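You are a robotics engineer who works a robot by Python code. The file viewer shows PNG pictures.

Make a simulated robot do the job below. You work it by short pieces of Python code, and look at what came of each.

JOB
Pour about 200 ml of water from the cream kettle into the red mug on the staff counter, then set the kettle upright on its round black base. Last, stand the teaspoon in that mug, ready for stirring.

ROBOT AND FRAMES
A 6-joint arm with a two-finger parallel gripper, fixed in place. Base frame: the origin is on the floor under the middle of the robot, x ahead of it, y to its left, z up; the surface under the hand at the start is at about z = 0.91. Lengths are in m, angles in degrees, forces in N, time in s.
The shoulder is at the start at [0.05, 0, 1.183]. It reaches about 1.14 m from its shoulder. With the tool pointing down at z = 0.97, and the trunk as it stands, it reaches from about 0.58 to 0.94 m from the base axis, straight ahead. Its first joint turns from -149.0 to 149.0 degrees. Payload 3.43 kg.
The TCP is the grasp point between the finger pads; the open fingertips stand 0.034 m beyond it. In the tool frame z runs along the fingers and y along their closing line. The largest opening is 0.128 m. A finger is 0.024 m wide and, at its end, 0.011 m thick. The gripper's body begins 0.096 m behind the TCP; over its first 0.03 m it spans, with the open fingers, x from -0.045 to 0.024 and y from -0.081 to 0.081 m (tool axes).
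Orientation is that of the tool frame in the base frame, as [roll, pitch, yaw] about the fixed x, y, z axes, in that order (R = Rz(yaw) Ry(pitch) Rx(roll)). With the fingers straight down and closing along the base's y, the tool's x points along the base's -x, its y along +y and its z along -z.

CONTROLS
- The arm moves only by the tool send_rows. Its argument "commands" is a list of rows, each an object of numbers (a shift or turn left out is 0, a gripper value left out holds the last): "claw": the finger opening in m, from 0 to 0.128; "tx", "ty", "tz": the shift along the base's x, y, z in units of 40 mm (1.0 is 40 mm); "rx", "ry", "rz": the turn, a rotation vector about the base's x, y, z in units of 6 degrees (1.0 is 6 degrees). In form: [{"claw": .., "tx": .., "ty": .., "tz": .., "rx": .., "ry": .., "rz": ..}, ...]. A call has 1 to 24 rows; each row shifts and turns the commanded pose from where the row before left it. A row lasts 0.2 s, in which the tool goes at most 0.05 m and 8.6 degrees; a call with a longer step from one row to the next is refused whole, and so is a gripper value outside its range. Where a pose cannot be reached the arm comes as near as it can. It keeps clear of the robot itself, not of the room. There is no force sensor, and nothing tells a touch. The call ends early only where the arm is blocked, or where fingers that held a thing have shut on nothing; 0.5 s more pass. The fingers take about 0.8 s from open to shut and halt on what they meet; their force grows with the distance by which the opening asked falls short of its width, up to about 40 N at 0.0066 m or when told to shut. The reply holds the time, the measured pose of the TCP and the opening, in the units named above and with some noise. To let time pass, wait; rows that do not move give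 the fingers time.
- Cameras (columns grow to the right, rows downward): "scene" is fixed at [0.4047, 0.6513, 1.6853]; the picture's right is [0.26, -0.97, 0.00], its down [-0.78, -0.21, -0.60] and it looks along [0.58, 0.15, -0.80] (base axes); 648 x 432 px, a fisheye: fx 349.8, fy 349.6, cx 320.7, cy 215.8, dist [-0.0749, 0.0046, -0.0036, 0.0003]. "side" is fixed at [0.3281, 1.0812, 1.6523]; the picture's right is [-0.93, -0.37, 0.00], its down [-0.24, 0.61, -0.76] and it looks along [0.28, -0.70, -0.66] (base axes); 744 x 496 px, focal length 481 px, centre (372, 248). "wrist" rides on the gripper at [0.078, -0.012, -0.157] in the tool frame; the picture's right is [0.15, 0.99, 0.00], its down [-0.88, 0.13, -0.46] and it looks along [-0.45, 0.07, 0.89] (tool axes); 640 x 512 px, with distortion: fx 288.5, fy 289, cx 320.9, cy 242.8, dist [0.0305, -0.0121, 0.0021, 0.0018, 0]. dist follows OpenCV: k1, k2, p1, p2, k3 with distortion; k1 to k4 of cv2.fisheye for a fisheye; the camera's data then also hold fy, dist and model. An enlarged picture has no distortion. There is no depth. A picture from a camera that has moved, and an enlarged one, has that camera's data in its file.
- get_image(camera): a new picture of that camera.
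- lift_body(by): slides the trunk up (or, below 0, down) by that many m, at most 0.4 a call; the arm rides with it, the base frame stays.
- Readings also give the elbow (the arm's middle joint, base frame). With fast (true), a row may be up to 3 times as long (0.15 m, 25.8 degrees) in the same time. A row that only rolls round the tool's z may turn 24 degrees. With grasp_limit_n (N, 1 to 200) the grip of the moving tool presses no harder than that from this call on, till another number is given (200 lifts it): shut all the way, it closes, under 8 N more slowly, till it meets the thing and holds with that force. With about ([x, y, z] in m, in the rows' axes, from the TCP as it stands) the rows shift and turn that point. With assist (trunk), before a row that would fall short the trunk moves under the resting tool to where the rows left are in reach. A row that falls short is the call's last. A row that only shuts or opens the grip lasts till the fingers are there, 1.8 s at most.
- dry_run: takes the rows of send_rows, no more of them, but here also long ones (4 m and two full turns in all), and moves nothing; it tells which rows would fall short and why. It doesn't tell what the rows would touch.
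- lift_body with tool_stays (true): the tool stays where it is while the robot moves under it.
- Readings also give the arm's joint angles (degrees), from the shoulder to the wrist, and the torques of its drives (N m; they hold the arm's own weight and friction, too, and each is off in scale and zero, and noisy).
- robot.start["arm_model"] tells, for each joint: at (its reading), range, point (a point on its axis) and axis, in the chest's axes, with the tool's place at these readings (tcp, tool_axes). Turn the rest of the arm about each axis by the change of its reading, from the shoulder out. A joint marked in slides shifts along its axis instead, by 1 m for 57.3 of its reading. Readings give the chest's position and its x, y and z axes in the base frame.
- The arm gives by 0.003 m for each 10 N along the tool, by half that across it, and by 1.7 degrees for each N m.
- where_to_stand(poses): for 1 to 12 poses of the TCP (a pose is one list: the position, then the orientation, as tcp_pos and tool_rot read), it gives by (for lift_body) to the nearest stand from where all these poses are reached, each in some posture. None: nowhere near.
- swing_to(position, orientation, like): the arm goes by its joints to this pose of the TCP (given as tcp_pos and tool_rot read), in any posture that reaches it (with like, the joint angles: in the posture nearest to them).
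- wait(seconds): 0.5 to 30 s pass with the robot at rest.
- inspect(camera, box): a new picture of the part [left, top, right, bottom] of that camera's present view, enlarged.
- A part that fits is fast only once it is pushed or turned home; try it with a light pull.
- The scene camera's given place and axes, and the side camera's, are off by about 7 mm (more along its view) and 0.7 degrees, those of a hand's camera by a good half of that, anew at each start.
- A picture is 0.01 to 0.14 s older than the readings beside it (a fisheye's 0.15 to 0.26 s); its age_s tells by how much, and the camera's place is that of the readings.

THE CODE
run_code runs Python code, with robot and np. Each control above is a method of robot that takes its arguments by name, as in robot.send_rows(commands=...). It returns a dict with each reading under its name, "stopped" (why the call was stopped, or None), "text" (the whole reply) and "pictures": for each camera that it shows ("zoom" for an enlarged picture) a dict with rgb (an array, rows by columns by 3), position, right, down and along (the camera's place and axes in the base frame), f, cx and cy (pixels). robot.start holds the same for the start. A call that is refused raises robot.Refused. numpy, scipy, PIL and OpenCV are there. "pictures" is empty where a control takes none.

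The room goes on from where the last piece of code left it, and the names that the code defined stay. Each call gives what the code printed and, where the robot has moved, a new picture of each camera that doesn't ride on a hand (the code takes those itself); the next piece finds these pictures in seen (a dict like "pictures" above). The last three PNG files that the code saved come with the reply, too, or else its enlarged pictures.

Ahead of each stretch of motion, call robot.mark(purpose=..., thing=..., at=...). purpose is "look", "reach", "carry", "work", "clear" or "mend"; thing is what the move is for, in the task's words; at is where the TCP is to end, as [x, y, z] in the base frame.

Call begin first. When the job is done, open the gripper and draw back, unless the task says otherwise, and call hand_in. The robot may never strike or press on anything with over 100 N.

Request:
begin()

```text
The code runs in /workdir/runs/start0.
clock: 0.0
tcp_pos: [0.8251, 0.0447, 1.1145]
tool_rot: [180.0, 0.0, 179.9]
grip_width: 0.1282
joint angles: [-3.3, 102.8, 0.0, 15.8, 0.0, -102.9, 3.3]
joint torques: [-1.17, 22.25, 0.31, 5.7, 0.14, 0.09, 0.26]
elbow: [0.7281, 0.0387, 1.3374]
trunk travel left (down, up): [-0.658, 0.052]
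chest position: [-0.0009, 0.0017, 1.1823]
chest axes: [[1.0, 0.0, 0.0], [0.0, 1.0, 0.0], [0.0, 0.0, 1.0]]
at 0 s; pictures: scene, side
```

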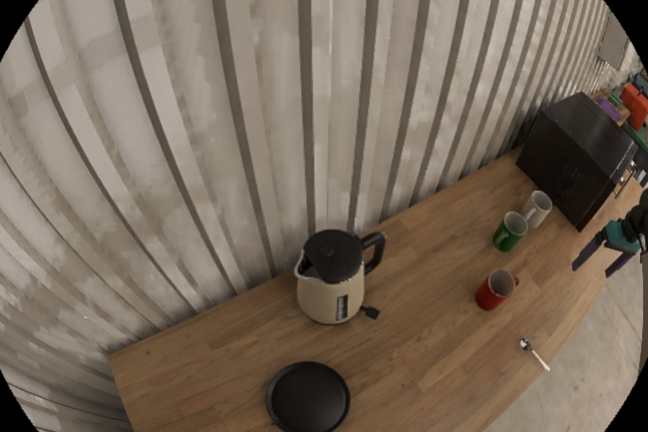

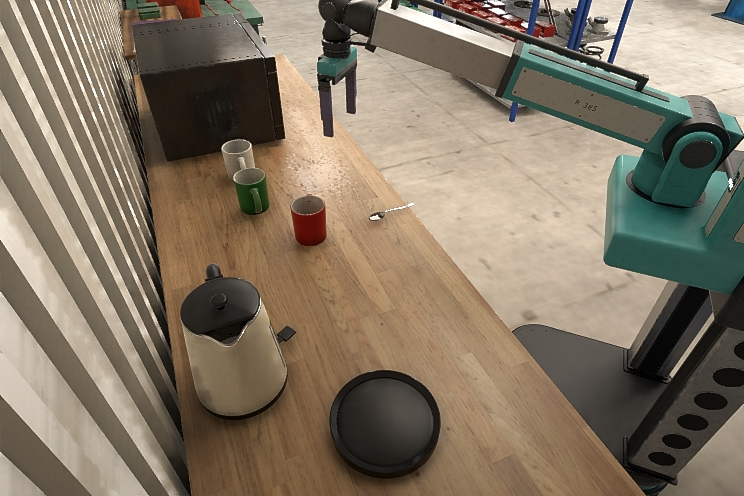

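```python
print(robot.start.keys())
print(robot.start['arm_model'])
print(robot.start['text'])
for k,v in robot.start['pictures'].items():
    print(k,{a:(b if a!='rgb' else b.shape) for a,b in v.items()})
from PIL import Image
def sv(p,name): Image.fromarray(p['rgb'].astype(np.uint8)).save(name)
r=robot.inspect(camera='side',box=[150,240,330,430]); Z1=r['pictures']['zoom']; sv(Z1,'a.png');print({a:(b if a!='rgb' else b.shape) for a,b in Z1.items()})
r=robot.inspect(camera='scene',box=[280,215,400,335]); Z2=r['pictures']['zoom']; sv(Z2,'b.png');print({a:(b if a!='rgb' else b.shape) for a,b in Z2.items()})
r=robot.get_image(camera='wrist'); W0=r['pictures']['wrist']; sv(W0,'c.png');print({a:(b if a!='rgb' else b.shape) for a,b in W0.items()})
```

```text
dict_keys(['stopped', 'text', 'clock', 'tcp_pos', 'tool_rot', 'grip_width', 'joint angles', 'joint torques', 'elbow', 'trunk travel left (down, up)', 'chest position', 'chest axes', 'pictures', 'arm_model'])
{'at': [-3.3, 102.85, 0.0, 15.82, 0.0, -102.85, 3.3], 'range': [[-147.0, 147.0], [38.0, 138.0], [0.0, 0.0], [0.0, 22.0], [-164.0, 164.0], [-115.0, 115.0], [-172.0, 172.0]], 'point': [[0.05, 0.0, -0.1298], [0.0501, 0.0, 0.0002], [0.4394, 0.0225, 0.0891], [0.7276, 0.0391, 0.1549], [0.7276, 0.0391, 0.1549], [0.8249, 0.0447, 0.1772], [0.8249, 0.0447, 0.1122]], 'axis': [[0.0, 0.0, -1.0], [0.0576, -0.9983, 0.0], [0.0, 0.0, 0.0], [0.9733, 0.0562, 0.2223], [0.9733, 0.0562, 0.2223], [0.0576, -0.9983, 0.0001], [-0.0001, -0.0001, -1.0]], 'slides': [False, False, False, True, False, False, False], 'tcp': [0.8249, 0.0447, -0.0688], 'tool_axes': [[-1.0, 0.0, 0.0001], [0.0, 1.0, -0.0001], [-0.0001, -0.0001, -1.0]]}
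clock: 0.0
tcp_pos: [0.8251, 0.0447, 1.1145]
tool_rot: [180.0, 0.0, 179.9]
grip_width: 0.1282
joint angles: [-3.3, 102.8, 0.0, 15.8, 0.0, -102.9, 3.3]
joint torques: [-1.17, 22.25, 0.31, 5.7, 0.14, 0.09, 0.26]
elbow: [0.7281, 0.0387, 1.3374]
trunk travel left (down, up): [-0.658, 0.052]
chest position: [-0.0009, 0.0017, 1.1823]
chest axes: [[1.0, 0.0, 0.0], [0.0, 1.0, 0.0], [0.0, 0.0, 1.0]]
scene {'position': array([0.4047, 0.6513, 1.6853]), 'right': array([ 0.256 , -0.9667,  0.    ]), 'down': array([-0.7761, -0.2055, -0.5962]), 'along': array([ 0.5764,  0.1526, -0.8028]), 'f': 349.8, 'cx': 320.7, 'cy': 215.8, 'fy': 349.6, 'dist': array([-0.0749,  0.0046, -0.0036,  0.0003]), 'model': 'fisheye', 'age_s': 0.255, 'rgb': (432, 648, 3)}
wrist {'position': array([0.7482, 0.0327, 1.2718]), 'right': array([-1.464e-01,  9.892e-01,  3.000e-04]), 'down': array([0.8802, 0.1302, 0.4563]), 'along': array([ 0.4513,  0.0671, -0.8898]), 'f': 288.5, 'cx': 320.9, 'cy': 242.8, 'fy': 289.0, 'dist': array([ 0.0305, -0.0121,  0.0021,  0.0018,  0.    ]), 'model': 'radial', 'age_s': 0.032, 'rgb': (512, 640, 3)}
side {'position': array([0.3281, 1.0812, 1.6523]), 'right': array([-0.9284, -0.3716,  0.    ]), 'down': array([-0.2434,  0.6081, -0.7556]), 'along': array([ 0.2808, -0.7015, -0.655 ]), 'f': 481.0, 'cx': 372.0, 'cy': 248.0, 'age_s': 0.076, 'rgb': (496, 744, 3)}
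{'position': array([0.3281, 1.0812, 1.6523]), 'right': array([-0.9284, -0.3716,  0.    ]), 'down': array([-0.2434,  0.6081, -0.7556]), 'along': array([ 0.2808, -0.7015, -0.655 ]), 'f': 1255.7, 'cx': 716.6, 'cy': 20.9, 'age_s': 0.076, 'rgb': (496, 744, 3)}
{'position': array([0.4047, 0.6513, 1.6853]), 'right': array([ 0.256 , -0.9667,  0.    ]), 'down': array([-0.7761, -0.2055, -0.5962]), 'along': array([ 0.5764,  0.1526, -0.8028]), 'f': 1755.9, 'cx': 217.5, 'cy': 3.8, 'age_s': 0.255, 'rgb': (648, 648, 3)}
{'position': array([0.7482, 0.0327, 1.2718]), 'right': array([-1.464e-01,  9.892e-01,  3.000e-04]), 'down': array([0.8802, 0.1302, 0.4563]), 'along': array([ 0.4513,  0.0671, -0.8898]), 'f': 288.5, 'cx': 320.9, 'cy': 242.8, 'fy': 289.0, 'dist': array([ 0.0305, -0.0121,  0.0021,  0.0018,  0.    ]), 'model': 'radial', 'age_s': 0.032, 'rgb': (512, 640, 3)}
at 0 s; pictures: a.png, b.png, c.png
```

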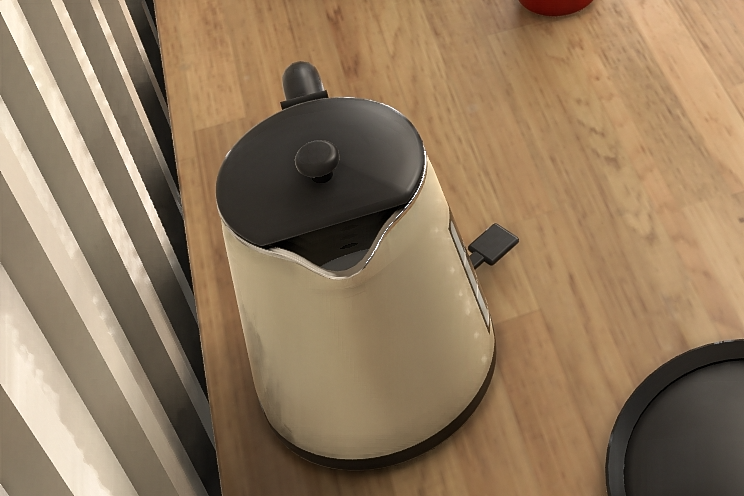

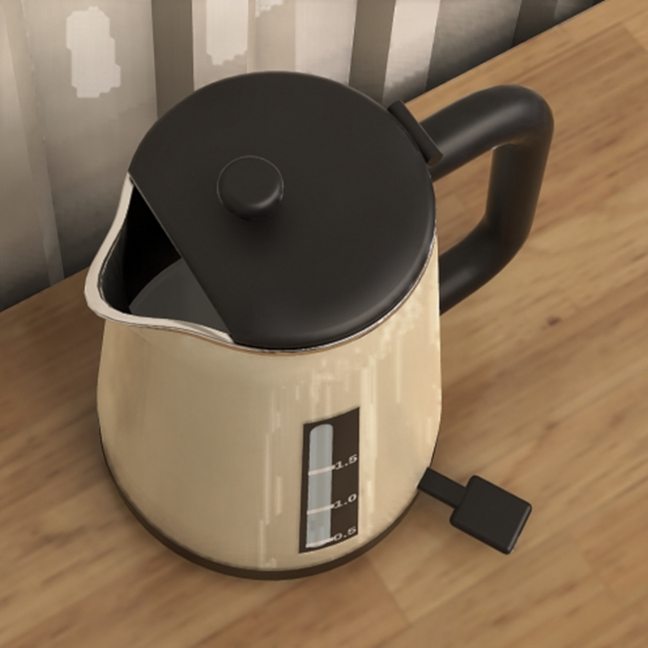

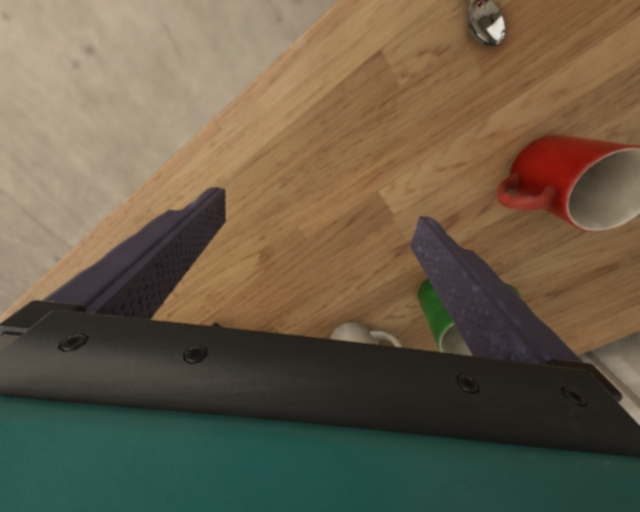

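```python
import cv2
from scipy.spatial.transform import Rotation as Rot
from scipy.optimize import least_squares
np.set_printoptions(precision=4,suppress=True,linewidth=160)
def Kof(p): return np.array([[p['f'],0,p['cx']],[0,p.get('fy',p['f']),p['cy']],[0,0,1.]])
def Rof(p):
    R=np.array([p['right'],p['down'],p['along']],float); u,s,vt=np.linalg.svd(R); return u@vt
def ray(p,uv):
    uv=np.array(uv,float).reshape(-1,1,2)
    m=p.get('model')
    if m=='fisheye': n=cv2.fisheye.undistortPoints(uv,Kof(p),np.array(p['dist'],float))
    elif m=='radial': n=cv2.undistortPoints(uv,Kof(p),np.array(p['dist'],float))
    else: n=cv2.undistortPoints(uv,Kof(p),None)
    n=n.reshape(-1,2); d=np.c_[n,np.ones(len(n))]@Rof(p); d/=np.linalg.norm(d,axis=1)[:,None]
    return d.squeeze()
def proj(p,X):
    X=np.array(X,float).reshape(-1,3); c=(X-p['position'])@Rof(p).T
    m=p.get('model')
    if m=='fisheye': uv,_=cv2.fisheye.projectPoints(c.reshape(-1,1,3),np.zeros(3),np.zeros(3),Kof(p),np.array(p['dist'],float))
    else: uv,_=cv2.projectPoints(c.reshape(-1,1,3),np.zeros(3),np.zeros(3),Kof(p),np.array(p['dist'],float) if m=='radial' else None)
    return uv.reshape(-1,2).squeeze()
def onz(p,uv,z):
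    d=np.atleast_2d(ray(p,uv)); t=(z-p['position'][2])/d[:,2]; return (p['position']+d*t[:,None]).squeeze()
def tri(*obs):
    A=np.zeros((3,3));b=np.zeros(3)
    for p,uv in obs:
        d=ray(p,uv);M=np.eye(3)-np.outer(d,d);A+=M;b+=M@p['position']
    X=np.linalg.solve(A,b)
    return X,[np.linalg.norm(np.cross(X-p['position'],ray(p,uv))) for p,uv in obs]
def zoom(cam,box,name=None):
    p=robot.inspect(camera=cam,box=box)['pictures']['zoom']
    if name: sv(p,name)
    return p
print('knob',tri((Z1,(317,157)),(Z2,(250,183))))
print('spout',tri((Z1,(342,277)),(Z2,(88,300))))
print('switch',tri((Z1,(494,242)),(Z2,(492,511))))
M1=zoom('side',[270,180,360,255],'a.png')
M2=zoom('scene',[460,250,535,325],'b.png')
G2=zoom('scene',[320,280,365,325],'c.png')
```

```text
knob (array([0.7151, 0.7218, 1.1416]), [np.float64(0.004863058311480358), np.float64(0.004863058311480044)])
spout (array([0.6707, 0.7701, 1.1134]), [np.float64(0.003662597111702876), np.float64(0.0036625971117029135)])
switch (array([0.6959, 0.6065, 0.9453]), [np.float64(0.006071272205152703), np.float64(0.006071272205152922)])
at 0 s; pictures: a.png, b.png, c.png
```

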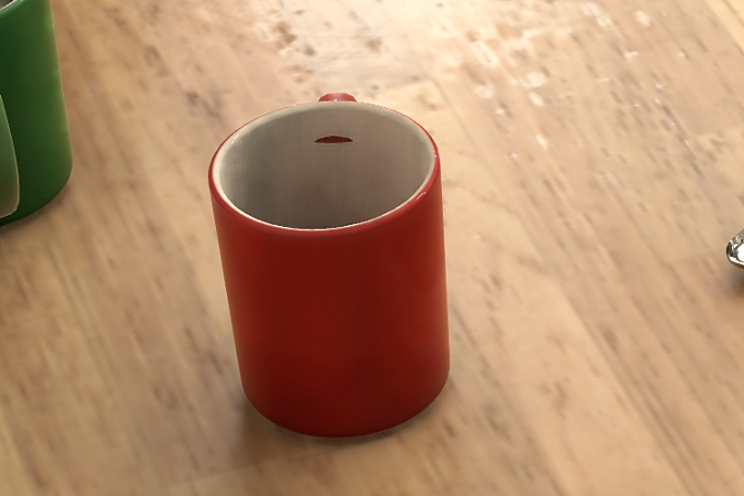

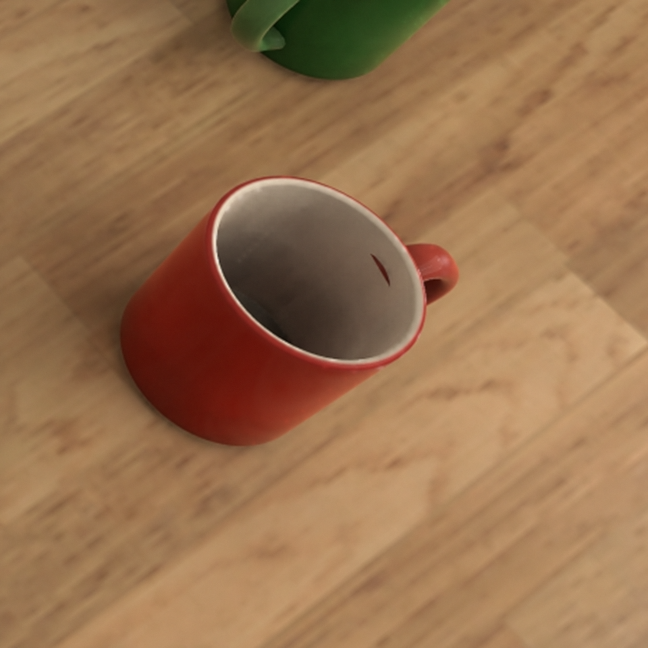

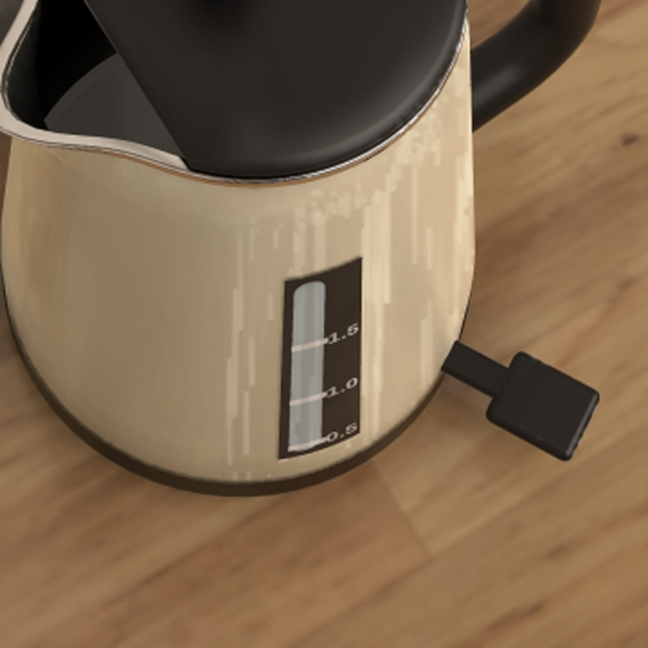

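```python
S1=zoom('side',[350,180,440,240],'a.png')
S2=zoom('scene',[500,320,570,390],'b.png')
B1=zoom('side',[300,360,480,490],'c.png')
B2=zoom('scene',[255,332,360,432])
```

```text
at 0 s; pictures: a.png, b.png, c.png
```

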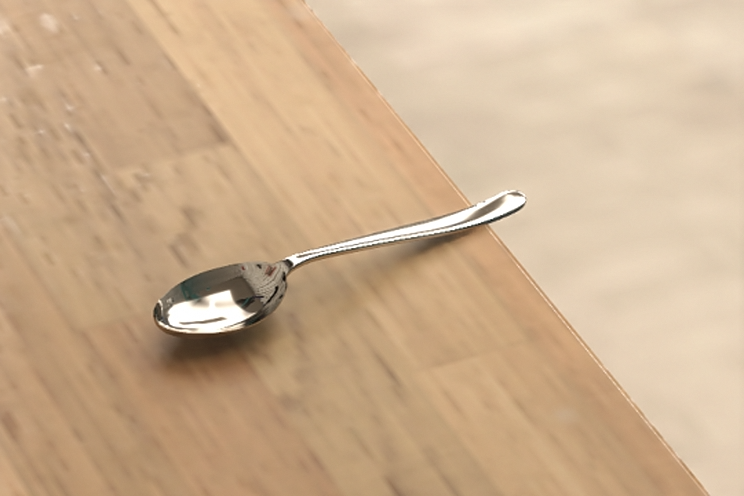

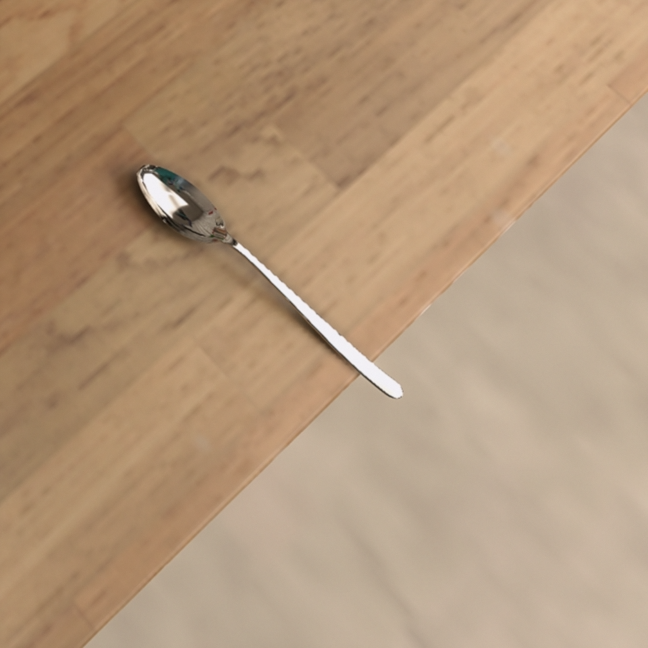

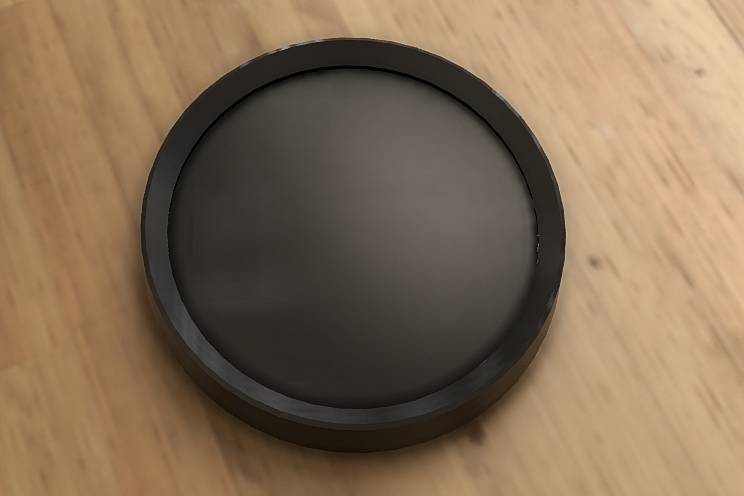

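```python
F1=zoom('side',[290,50,390,150],'a.png')
F2=zoom('scene',[560,205,648,293],'b.png')
sv(B2,'c.png')
tcp=np.array(robot.start['tcp_pos'])
for s in (1,-1):
    X=tcp+[0,s*(0.064+0.0055),-0.034]
    print(proj(F1,X),proj(F2,X),proj(W0,X))
```

```text
[326.4818 427.9688] [ 86.7538 365.1843] [416.3861 230.4669]
[437.456  313.5155] [282.9207 407.3634] [222.9159 203.874 ]
at 0 s; pictures: a.png, b.png, c.png
```

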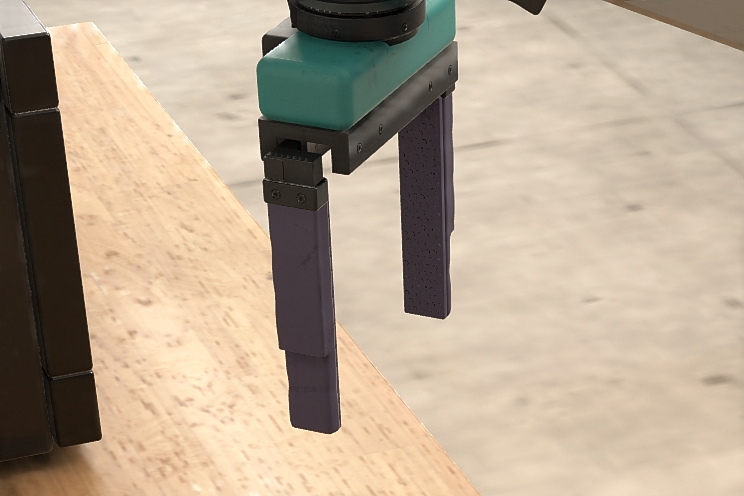

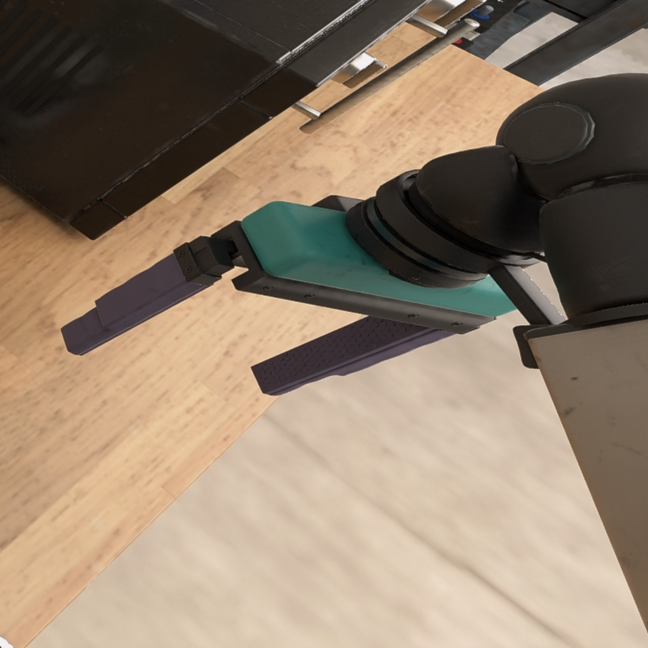

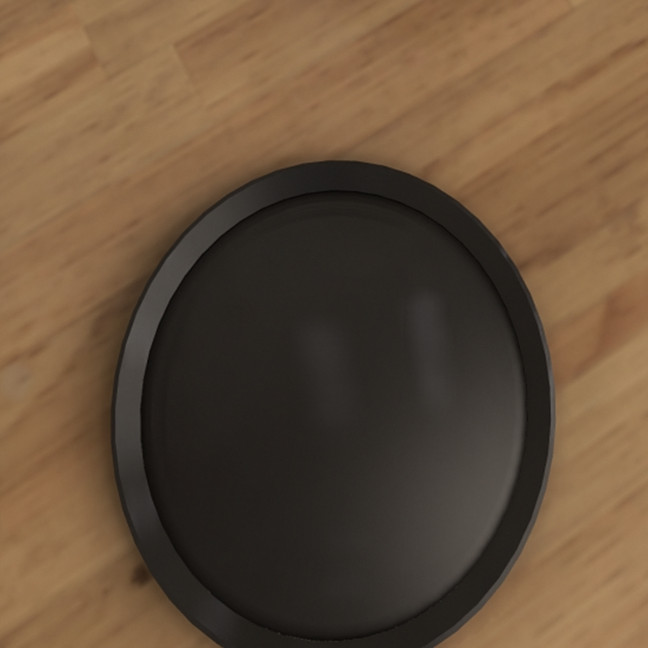

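```python
ZS=[zoom('side',b) for b in ([140,120,440,320],[150,280,450,480],[330,290,630,490],[250,180,550,380])]
ZC=[zoom('scene',b) for b in ([340,220,500,380],[440,230,620,410],[330,292,470,432],[140,280,292,432],[400,292,540,432])]
res=0.001; xs=np.arange(0.2,1.15,res); ys=np.arange(-0.05,1.05,res)
GX,GY=np.meshgrid(xs,ys)
def rect(p,z=0.91):
    X=np.c_[GX.ravel(),GY.ravel(),np.full(GX.size,z)]
    c=(X-p['position'])@Rof(p).T
    n=c[:,:2]/c[:,2:]
    if p.get('model')=='radial':
        k1,k2,p1,p2,_=p['dist'];r2=(n**2).sum(1);x,y=n.T;f=1+k1*r2+k2*r2*r2
        n=np.c_[x*f+2*p1*x*y+p2*(r2+2*x*x),y*f+p1*(r2+2*y*y)+2*p2*x*y]; n[r2>2.6]=99
    u=(n[:,0]*p['f']+p['cx']).reshape(GX.shape).astype(np.float32); v=(n[:,1]*p.get('fy',p['f'])+p['cy']).reshape(GX.shape).astype(np.float32)
    u[c[:,2].reshape(GX.shape)<0]=-9
    return cv2.remap(p['rgb'].astype(np.uint8),u,v,cv2.INTER_LINEAR)
def mosaic(L,z=0.91):
    out=None
    for p in L:
        r=rect(p,z)
        m=cv2.erode((r.sum(2)>0).astype(np.uint8),np.ones((5,5)))>0
        if out is None: out=np.zeros_like(r)
        out[m]=r[m]
    return out
A=mosaic(ZS);Bm=mosaic(ZC);Cw=rect(W0)
Image.fromarray(A[::-1]).save('a.png');Image.fromarray(Bm[::-1]).save('b.png');Image.fromarray(Cw[::-1]).save('c.png')
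```

```text
at 0 s; pictures: a.png, b.png, c.png
```

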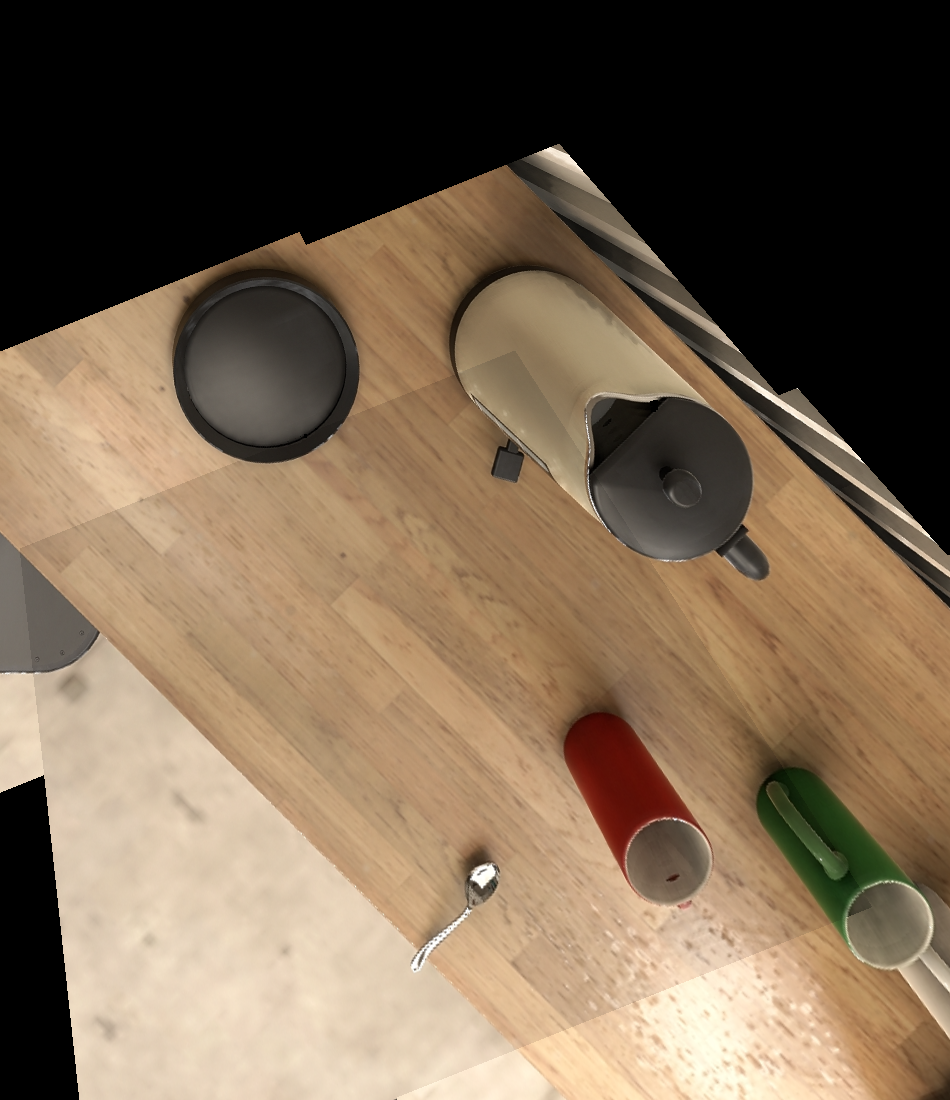

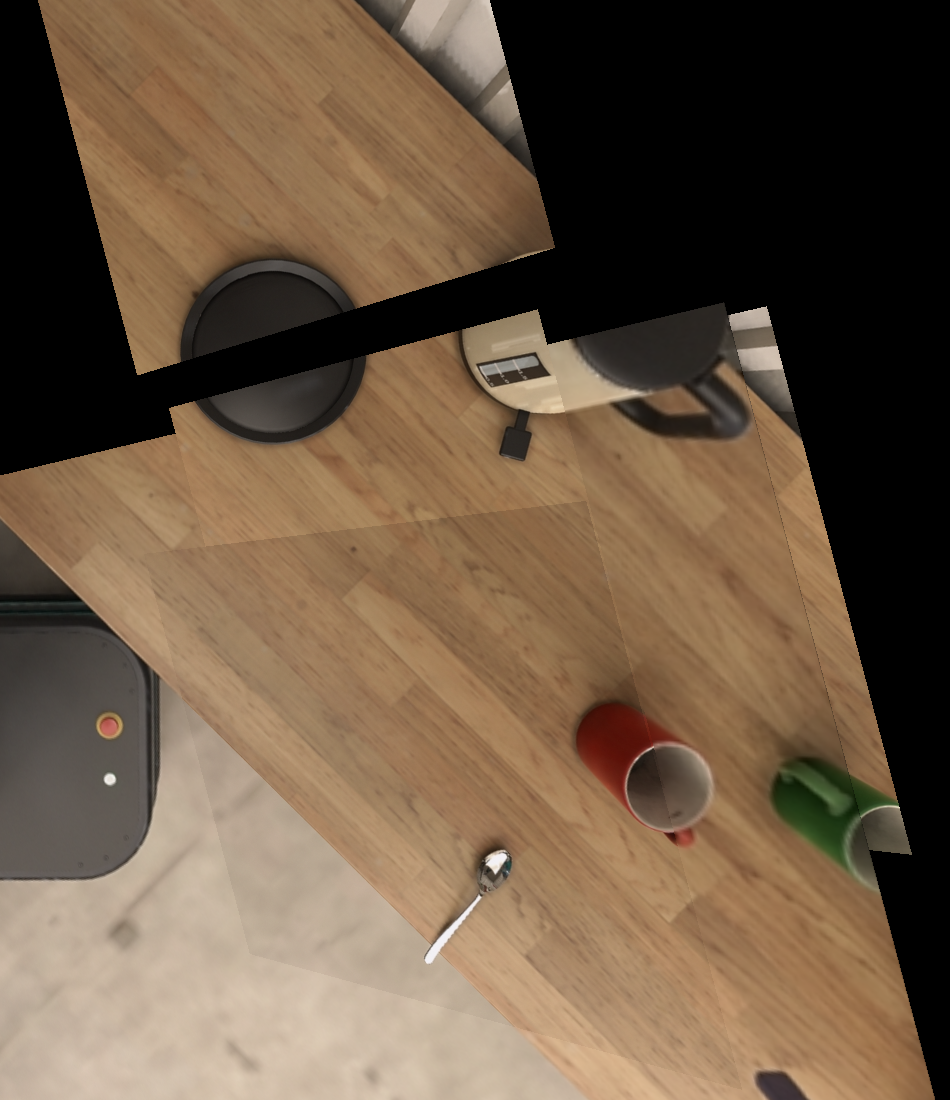

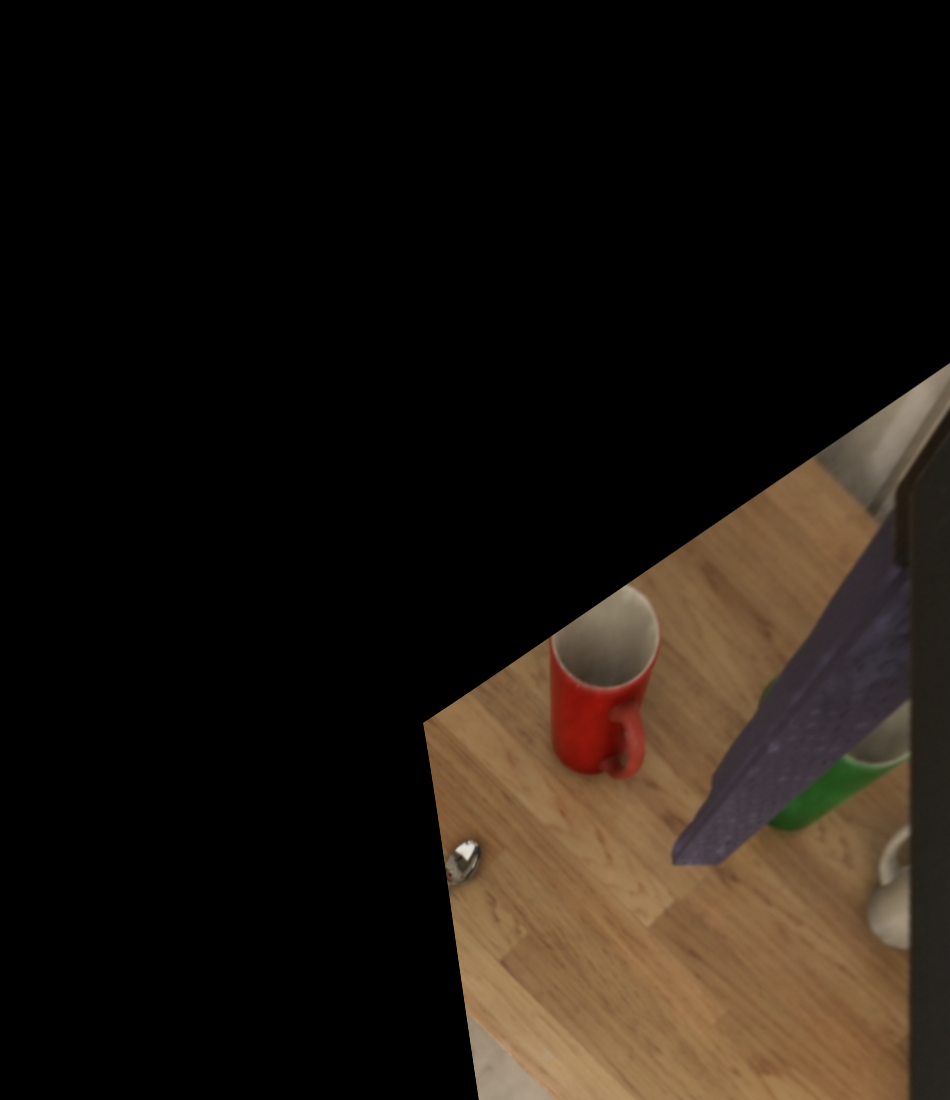

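```python
def hp(im):
    g=cv2.cvtColor(im,cv2.COLOR_RGB2GRAY).astype(np.float32)+1
    return np.clip(cv2.GaussianBlur(g,(0,0),1.2)/cv2.GaussianBlur(g,(0,0),7)-1,-.15,.15)
def woodmask(im):
    h=cv2.cvtColor(im,cv2.COLOR_RGB2HSV)
    return (h[...,0]>=9)&(h[...,0]<=18)&(h[...,1]>70)&(h[...,2]>70)
def match(I,J,half=28,sr=32,step=30,th=0.6):
    a,b=hp(I),hp(J);ma,mb=woodmask(I),woodmask(J);out=[]
    for r in range(half+sr,I.shape[0]-half-sr,step):
        for c in range(half+sr,I.shape[1]-half-sr,step):
            if ma[r-half-4:r+half+4,c-half-4:c+half+4].mean()<0.995: continue
            t=a[r-half:r+half+1,c-half:c+half+1]; s=b[r-half-sr:r+half+sr+1,c-half-sr:c+half+sr+1]
            m=cv2.matchTemplate(s,t,cv2.TM_CCOEFF_NORMED); _,mx,_,(x,y)=cv2.minMaxLoc(m)
            if mx<th or min(x,y)<1 or max(x,y)>=2*sr: continue
            r2,c2=r+y-sr,c+x-sr
            if mb[r2-half:r2+half,c2-half:c2+half].mean()<0.99: continue
            m2=m.copy();cv2.circle(m2,(x,y),6,-1,-1)
            if m2.max()>mx-0.05: continue
            w=m[y-1:y+2,x-1:x+2].astype(float)
            g=np.array([(w[1,2]-w[1,0])/2,(w[2,1]-w[0,1])/2]);H=np.array([[w[1,2]-2*w[1,1]+w[1,0],(w[2,2]+w[0,0]-w[0,2]-w[2,0])/4],[0,w[2,1]-2*w[1,1]+w[0,1]]]);H[1,0]=H[0,1]
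            d=np.clip(-np.linalg.solve(H,g),-1,1)
            out.append([xs[0]+c*res,ys[0]+r*res,xs[0]+(c2+d[0])*res,ys[0]+(r2+d[1])*res,mx])
    return np.array(out)
mAB=match(A,Bm); mCB=match(Cw,Bm,half=22,step=20,sr=36)
print(len(mAB),len(mCB)); print(np.c_[mAB[:,:2],mAB[:,2:4]-mAB[:,:2],mAB[:,4]][::6]); print(np.c_[mCB[:,:2],mCB[:,2:4]-mCB[:,:2],mCB[:,4]][::6])
F1=zoom('side',[310,95,370,145],'a.png')
F2=zoom('scene',[565,243,620,298],'b.png')
F3=zoom('wrist',[180,150,460,290],'c.png')
```

```text
189 210
[[0.74   0.04   0.0143 0.0068 0.8549]
 [0.74   0.16   0.0138 0.0064 0.7287]
 [0.56   0.22   0.0123 0.0062 0.9588]
 [0.59   0.25   0.0123 0.0062 0.9468]
 [0.5    0.28   0.012  0.0056 0.962 ]
 [0.68   0.28   0.0124 0.0068 0.9154]
 [0.59   0.31   0.0124 0.0059 0.9006]
 [0.44   0.34   0.0116 0.0051 0.9524]
 [0.62   0.34   0.0119 0.0064 0.9438]
 [0.95   0.34   0.0144 0.0086 0.8788]
 [0.5    0.37   0.011  0.0061 0.8597]
 [0.68   0.37   0.012  0.0067 0.9577]
 [0.92   0.37   0.0141 0.0088 0.8622]
 [0.44   0.4    0.0114 0.005  0.8935]
 [0.62   0.4    0.0112 0.0067 0.975 ]
 [0.8    0.4    0.0128 0.0073 0.7648]
 [0.98   0.4    0.0142 0.0092 0.8875]
 [0.5    0.43   0.0111 0.0056 0.9399]
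 [0.68   0.43   0.0113 0.007  0.9652]
 [0.86   0.43   0.0123 0.009  0.8253]
 [0.35   0.46   0.011  0.0046 0.8966]
 [0.53   0.46   0.0108 0.0059 0.9585]
 [0.71   0.46   0.0113 0.0071 0.967 ]
 [0.32   0.49   0.0109 0.0047 0.9031]
 [0.56   0.49   0.0107 0.0059 0.8553]
 [0.74   0.49   0.0112 0.0076 0.9455]
 [0.38   0.52   0.0109 0.0047 0.7791]
 [0.65   0.52   0.0109 0.0067 0.8447]
 [0.35   0.55   0.0101 0.0052 0.757 ]
 [0.59   0.55   0.0104 0.0067 0.9399]
 [0.65   0.58   0.0102 0.007  0.9584]
 [0.59   0.79   0.0079 0.0079 0.8706]]
[[ 0.758   0.008   0.024   0.0072  0.9163]
 [ 0.878   0.008   0.0221  0.007   0.9114]
 [ 0.998   0.008   0.0212  0.0072  0.9611]
 [ 0.778   0.028   0.0238  0.0068  0.9271]
 [ 0.898   0.028   0.0221  0.0067  0.8719]
 [ 1.018   0.028   0.0209  0.0068  0.9461]
 [ 0.778   0.048   0.0238  0.0062  0.9116]
 [ 0.898   0.048   0.0221  0.0064  0.9251]
 [ 1.018   0.048   0.021   0.0062  0.9355]
 [ 0.758   0.068   0.0237  0.0062  0.926 ]
 [ 0.878   0.068   0.0227  0.0054  0.919 ]
 [ 0.998   0.068   0.0209  0.0058  0.9622]
 [ 0.758   0.088   0.0238  0.0055  0.9346]
 [ 0.878   0.088   0.0224  0.0051  0.9334]
 [ 0.998   0.088   0.0204  0.0058  0.9663]
 [ 0.758   0.108   0.0238  0.0051  0.9469]
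 [ 0.878   0.108   0.0219  0.0052  0.9476]
 [ 0.998   0.108   0.0207  0.005   0.9715]
 [ 0.758   0.128   0.0239  0.0047  0.9046]
 [ 0.878   0.128   0.0221  0.0045  0.9405]
 [ 0.998   0.128   0.0206  0.0047  0.9714]
 [ 0.778   0.148   0.0233  0.0039  0.927 ]
 [ 0.898   0.148   0.0214  0.0044  0.9582]
 [ 0.718   0.168   0.0248  0.0032  0.9352]
 [ 0.838   0.168   0.0221  0.0035  0.9293]
 [ 0.778   0.188   0.0229  0.0033  0.9539]
 [ 0.778   0.208   0.0228  0.0027  0.9488]
 [ 0.698   0.248   0.0247  0.0012  0.9774]
 [ 0.718   0.268   0.0241  0.0012  0.9653]
 [ 0.698   0.308   0.0243 -0.0006  0.9697]
 [ 0.718   0.348   0.0235 -0.0014  0.7718]
 [ 0.898   0.388   0.0202 -0.0021  0.9729]
 [ 0.958   0.408   0.0188 -0.003   0.9605]
 [ 0.898   0.448   0.0198 -0.0044  0.9593]
 [ 0.918   0.468   0.0197 -0.0051  0.978 ]]
at 0 s; pictures: a.png, b.png, c.png
```

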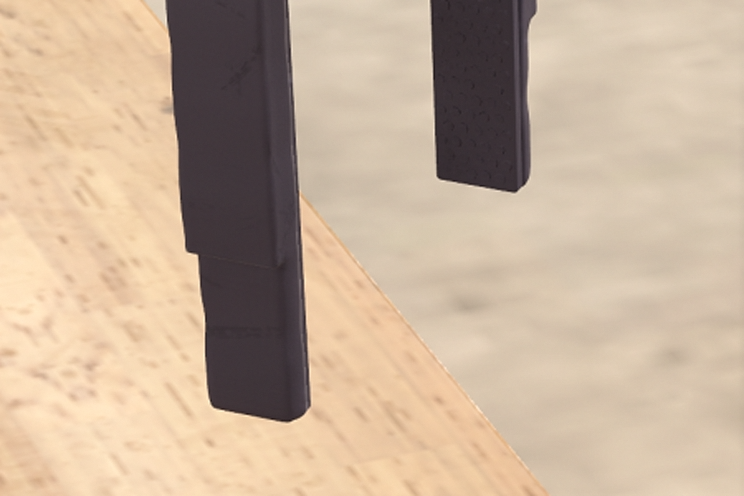

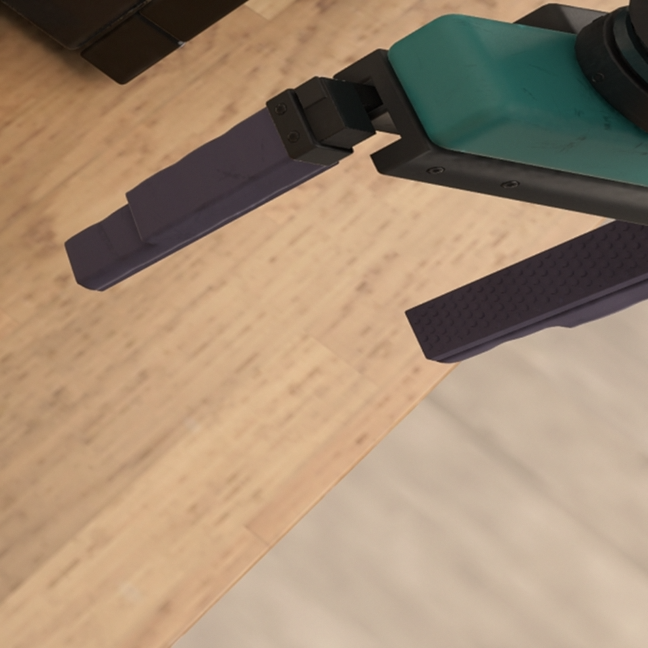

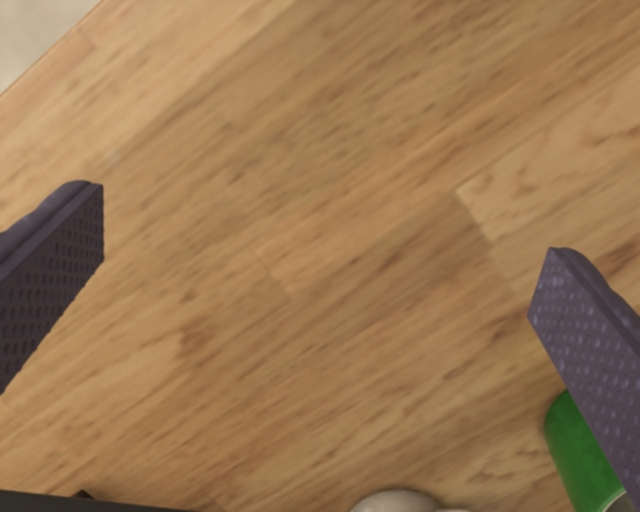

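```python
def Rtool(r): return Rot.from_euler('xyz',r['tool_rot'],degrees=True).as_matrix()
CAL={'side':np.zeros(6),'scene':np.zeros(6),'wrist':np.zeros(6)}
P0=robot.start['pictures']
def which(p):
    for k in('side','scene'):
        if np.linalg.norm(p['position']-P0[k]['position'])<1e-3: return k
    return 'wrist'
def fix(p,cal=None):
    cal=cal or CAL; c=cal[which(p)]; R=Rof(p); q=dict(p)
    q['position']=p['position']+c[:3]@R
    R2=Rot.from_rotvec(c[3:]).as_matrix().T@R
    q['right'],q['down'],q['along']=R2
    return q
def ncam(p,X):
    c=(np.atleast_2d(X)-p['position'])@Rof(p).T; return c/np.linalg.norm(c,axis=1)[:,None]
def hit(q,c,z):
    d=c@Rof(q); return (q['position']+d*((z-q['position'][2])/d[:,2])[:,None])[:,:2]
def pair(p1,p2,m,z=0.91,q1=None,q2=None):
    return (p1,ncam(q1 or p1,np.c_[m[:,:2],np.full(len(m),z)]),p2,ncam(q2 or p2,np.c_[m[:,2:4],np.full(len(m),z)]))
PAIRS=[pair(P0['side'],P0['scene'],mAB),pair(W0,P0['scene'],mCB)]
T0=np.array([0.8250,0.0447,1.1143])
def c0(sx,sy): return T0+[sx*0.012,sy*0.064,-0.034]
KN=[(F1,(437,179),c0(1,-1)),(F1,(516,192),c0(-1,-1)),(F1,(310,406),c0(-1,1)),
    (F2,(405,312),c0(1,-1)),(F2,(427,358),c0(-1,-1)),(F2,(103,290),c0(-1,1)),
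    (F3,(103,185),c0(-1,-1)),(F3,(104,259),c0(1,-1)),(F3,(549,248),c0(-1,1)),(F3,(528,316),c0(1,1))]
TR=[((Z1,(317,157)),(Z2,(250,183))),((Z1,(494,242)),(Z2,(492,511))),((M1,(334,140)),(M2,(381,270)))]
def bundle():
    def un(x): return {'side':x[:6],'scene':x[6:12],'wrist':x[12:18]}
    def f(x,v=False):
        cal=un(x);z=x[18];r=[]
        for p1,c1,p2,c2 in PAIRS:
            e=(hit(fix(p1,cal),c1,z)-hit(fix(p2,cal),c2,z)).ravel(); r.append(e/0.0008)
            if v: print('pair',np.median(abs(e)))
        for p,uv,X in KN:
            q=fix(p,cal); e=np.cross(ray(q,uv),X-q['position']); r.append(e/0.0006)
            if v: print('kn',e)
        for obs in TR:
            X,e=tri(*[(fix(p,cal),uv) for p,uv in obs]); r.append(np.array(e)/0.0007)
            if v: print('tr',X,e)
        for k,s in(('side',1),('scene',1),('wrist',.6)):
            r.append(cal[k]/(s*np.array([.005,.005,.008,.009,.009,.009])))
        r.append([(z-0.91)/0.004])
        return np.concatenate(r)
    s=least_squares(f,np.r_[CAL['side'],CAL['scene'],CAL['wrist'],0.91],loss='soft_l1',x_scale=0.005,f_scale=1.5)
    f(s.x,True); CAL.update(un(s.x)); print(CAL,s.x[18]); print('sd',np.sqrt(np.diag(np.linalg.inv(s.jac.T@s.jac))))
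    return s.x[18]
ZT=bundle()
```

```text
pair 0.00019405181370169
pair 0.00017228387757224628
kn [-0.0006 -0.0007  0.0008]
kn [-0.0003 -0.0001  0.    ]
kn [-0.0004 -0.0002  0.    ]
kn [ 0.0002 -0.0007  0.001 ]
kn [ 0.0004  0.0005 -0.0002]
kn [ 0.0002  0.0005 -0.0003]
kn [ 0.0003  0.0011 -0.0002]
kn [ 0.0002 -0.0001  0.0001]
kn [-0.0004  0.001   0.0003]
kn [-0.0007 -0.0002 -0.0004]
tr [0.711  0.7079 1.1307] [np.float64(0.0005257726824689166), np.float64(0.0005257726824689159)]
tr [0.6905 0.5919 0.9344] [np.float64(0.0007145380662876544), np.float64(0.0007145380662876486)]
tr [0.806  0.2677 0.9909] [np.float64(8.058381845744973e-05), np.float64(8.058381845754132e-05)]
{'side': array([ 0.0047, -0.0012,  0.0142,  0.0008,  0.0008, -0.0022]), 'scene': array([ 0.0089,  0.0111,  0.0027, -0.0088,  0.0055,  0.0048]), 'wrist': array([ 0.0013, -0.0018,  0.0114, -0.0003, -0.0066, -0.0014])} 0.9114299231754553
sd [0.003  0.0015 0.0048 0.0007 0.002  0.0017 0.0026 0.0017 0.0028 0.0011 0.0017 0.0021 0.0005 0.0004 0.0007 0.0012 0.0016 0.0023 0.0009]
at 0 s; pictures: none, as the robot has not moved
```

```python
def circ(c,r,n=360,R=np.eye(3)):
    a=np.linspace(0,2*np.pi,n); return np.array(c)+r*np.c_[np.cos(a),np.sin(a),0*a]@R.T
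def fitcirc(obs,x0,fixz=None,fixxy=None):
    def f(x):
        z=fixz if fixz is not None else x[2]; c=fixxy if fixxy is not None else x[:2]
        return np.concatenate([np.linalg.norm(np.atleast_2d(onz(fix(p),uv,z))[:,:2]-c,axis=1)-x[3] for p,uv in obs])
    s=least_squares(f,x0); return s.x,np.abs(s.fun).max()
print('mug rim outer',fitcirc([(M1,[(208,180),(230,134),(280,108),(380,105),(425,128),(441,163)]),(M2,[(280,176),(230,192),(350,196),(400,240),(426,310),(410,350)])],[.8,.3,1,.04]))
print('mug rim white edge',fitcirc([(M1,[(213,178),(240,213),(310,229),(380,218),(425,185),(436,158),(330,103),(250,124)]),(M2,[(213,240),(235,195),(280,179),(350,198),(423,305),(400,348),(350,364),(290,348),(235,297)])],[.8,.3,1,.04]))
print('mug bottom',fitcirc([(M1,[(250,402),(285,428),(340,437),(400,426),(440,395)]),(M2,[(122,350),(140,390),(180,425),(240,445)])],[.8,.3,.91,.04],fixz=ZT+.003))
print('base top outer',fitcirc([(B1,[(350,38),(230,72),(165,140),(141,230),(565,235),(540,140),(470,72)]),(B2,[(338,160),(230,197),(150,290),(112,430),(555,410),(520,290),(440,195)])],[.46,.69,.93,.09]))
print('base inner',fitcirc([(B1,[(345,66),(230,108),(168,230),(210,345),(350,408),(480,366),(538,240),(480,115)]),(B2,[(336,191),(230,233),(141,430),(200,590),(340,640),(480,570),(526,410),(450,240)])],[.46,.69,.93,.09]))
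print('base bottom',fitcirc([(B1,[(355,452),(260,431),(200,389),(450,434),(510,390)])],[.46,.69,.93,.09],fixz=ZT))
print('kettle bottom',fitcirc([(Z1,[(360,470),(300,457),(430,450),(475,410),(494,365)]),(Z2,[(270,579),(200,565),(140,522),(110,475),(350,562),(400,522)])],[.71,.71,.93,.08],fixz=ZT+.002))
print('kettle cream bottom',fitcirc([(Z1,[(360,459),(300,448),(430,438),(475,396),(492,358)]),(Z2,[(270,569),(200,555),(140,513),(110,467),(350,553),(400,515)])],[.71,.71,.93,.08]))
print('kettle lid',fitcirc([(Z1,[(217,190),(235,235),(240,142),(290,106),(350,97),(405,116),(425,160),(410,200)]),(Z2,[(270,71),(190,95),(140,150),(350,85),(410,130),(436,210),(400,295),(330,340),(270,348)])],[.71,.71,1.1,.06]))
H2=zoom('scene',[340,225,398,283],'a.png')
H1=zoom('side',[170,255,280,350],'b.png')
H3=zoom('scene',[287,235,345,293],'c.png')
```

```text
mug rim outer (array([0.7912, 0.2998, 1.0051, 0.0395]), np.float64(0.00036617407433405663))
mug rim white edge (array([0.7924, 0.2986, 1.0045, 0.0374]), np.float64(0.0008608927390387558))
mug bottom (array([0.7918, 0.2994, 0.91  , 0.0371]), np.float64(0.0012596751116488655))
base top outer (array([0.4586, 0.6818, 0.9334, 0.0883]), np.float64(0.0020640990617791094))
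base inner (array([0.4585, 0.6817, 0.9252, 0.0783]), np.float64(0.001697580761201481))
base bottom (array([0.4593, 0.6806, 0.9373, 0.0905]), np.float64(0.0004450754772504645))
kettle bottom (array([ 0.7206,  0.6983, -0.4409,  0.0779]), np.float64(0.0005826846559755794))
kettle cream bottom (array([0.7205, 0.698 , 0.9246, 0.0774]), np.float64(0.0007472315317910011))
kettle lid (array([0.7199, 0.6982, 1.1071, 0.0585]), np.float64(0.0017699573784220116))
at 0 s; pictures: a.png, b.png, c.png
```

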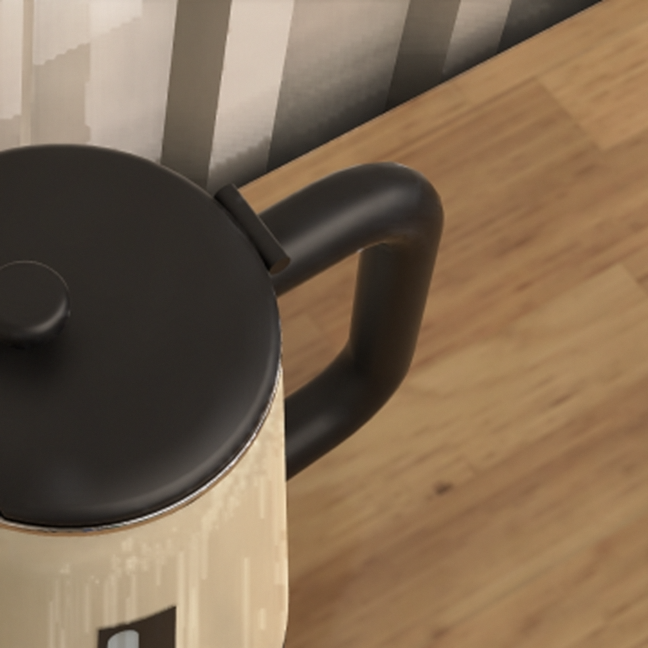

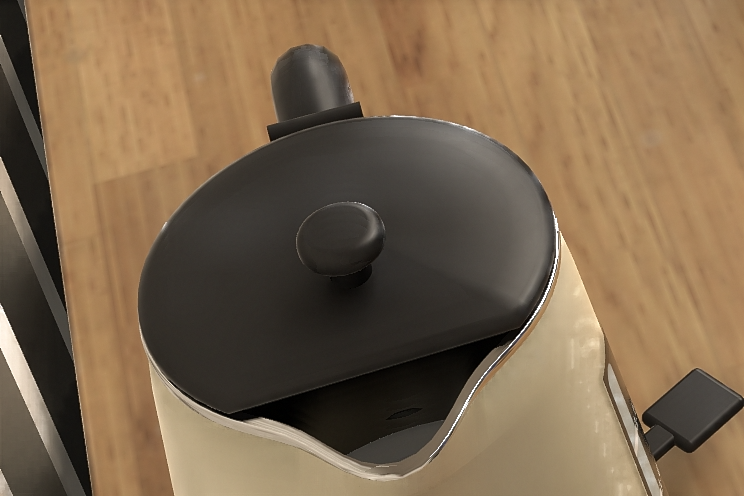

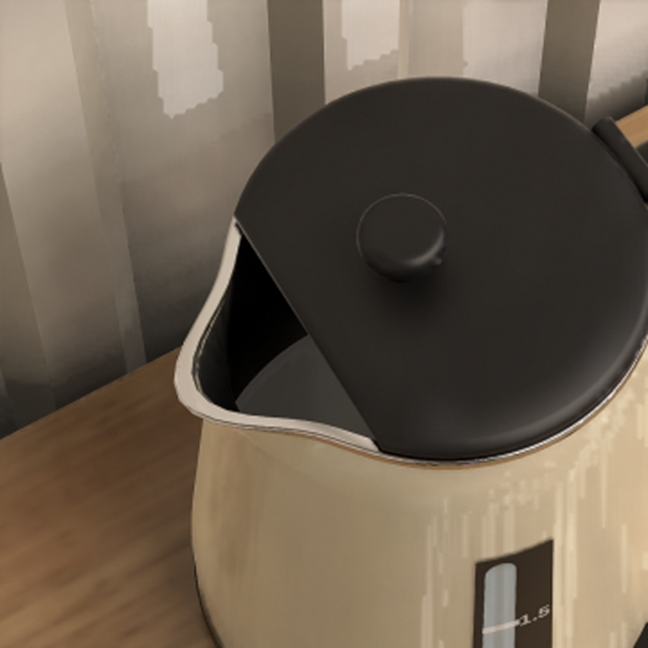

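```python
KC=np.array([0.7205,0.6981])
def T2(*o): return tri(*[(fix(p),uv) for p,uv in o])
h1=T2((H1,(268,131)),(H2,(224,192)));h2=T2((H1,(361,107)),(H2,(280,264)));print(h1,h2)
c1=T2((H1,(228,414)),(H3,(234,217)));c2=T2((H1,(523,328)),(H3,(381,450)));print(c1,c2)
d=c2[0]-c1[0];print(np.degrees(np.arctan2(d[1],d[0]))+90)
d=(h1[0]+h2[0])[:2]/2-KC;print(np.degrees(np.arctan2(d[1],d[0])),np.linalg.norm(d))
sp=T2((H1,(391,480)),(H3,(179,394)));print(sp); d=KC-sp[0][:2];print(np.degrees(np.arctan2(d[1],d[0])),np.linalg.norm(d))
ht=T2((H1,(306,75)),(H2,(398,205)));print(ht);d=ht[0][:2]-KC;print(np.degrees(np.arctan2(d[1],d[0])),np.linalg.norm(d))
# counter edges
print(onz(fix(Z1),[(155,10),(222,490)],ZT), onz(fix(S2),[(647,92),(85,647)],ZT))
print('green',T2((P0['side'],(250,176)),(P0['scene'],(516,223))),'white',T2((P0['side'],(237,146)),(P0['scene'],(542,201))))
print('microwave',T2((P0['side'],(140,70)),(P0['scene'],(541,110))),T2((P0['side'],(275,56)),(P0['scene'],(617,184))),onz(fix(P0['side']),[(167,161),(285,140)],ZT+.01))
```

```text
(array([0.7715, 0.6652, 1.1091]), [np.float64(0.000576729861296785), np.float64(0.0005767298612966564)]) (array([0.752 , 0.6458, 1.109 ]), [np.float64(0.000276175952679066), np.float64(0.00027617595267907395)])
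(array([0.7186, 0.7566, 1.1054]), [np.float64(0.00020476274250540893), np.float64(0.00020476274250531978)]) (array([0.6611, 0.7008, 1.1059]), [np.float64(0.0004980004718909003), np.float64(0.0004980004718905757)])
-45.851420332237495
-45.92691716925461 0.059316405273279894
(array([0.6663, 0.7566, 1.1016]), [np.float64(0.0004892502444558541), np.float64(0.000489250244455738)])
-47.21918318809435 0.07974361150118232
(array([0.8002, 0.6164, 1.0789]), [np.float64(0.0011925302209169894), np.float64(0.0011925302209171563)])
-45.71519069486404 0.1141692991876997
[[1.1155 0.4579 0.9114]
 [0.761  0.8118 0.9114]] [[ 0.8035 -0.0947  0.9114]
 [ 0.4649  0.244   0.9114]]
green (array([0.9786, 0.2476, 1.0079]), [np.float64(0.0014467445279551941), np.float64(0.0014467445279549743)]) white (array([1.0873, 0.1384, 1.0105]), [np.float64(0.00017053186916022683), np.float64(0.00017053186916047398)])
microwave (array([1.3021, 0.1772, 1.1929]), [np.float64(0.0038478585087775782), np.float64(0.003847858508778112)]) (array([ 1.0795, -0.084 ,  1.1775]), [np.float64(0.0024444776581868614), np.float64(0.002444477658186482)]) [[ 1.3314  0.1585  0.9214]
 [ 1.0776 -0.0801  0.9214]]
at 0 s; pictures: none, as the robot has not moved
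```

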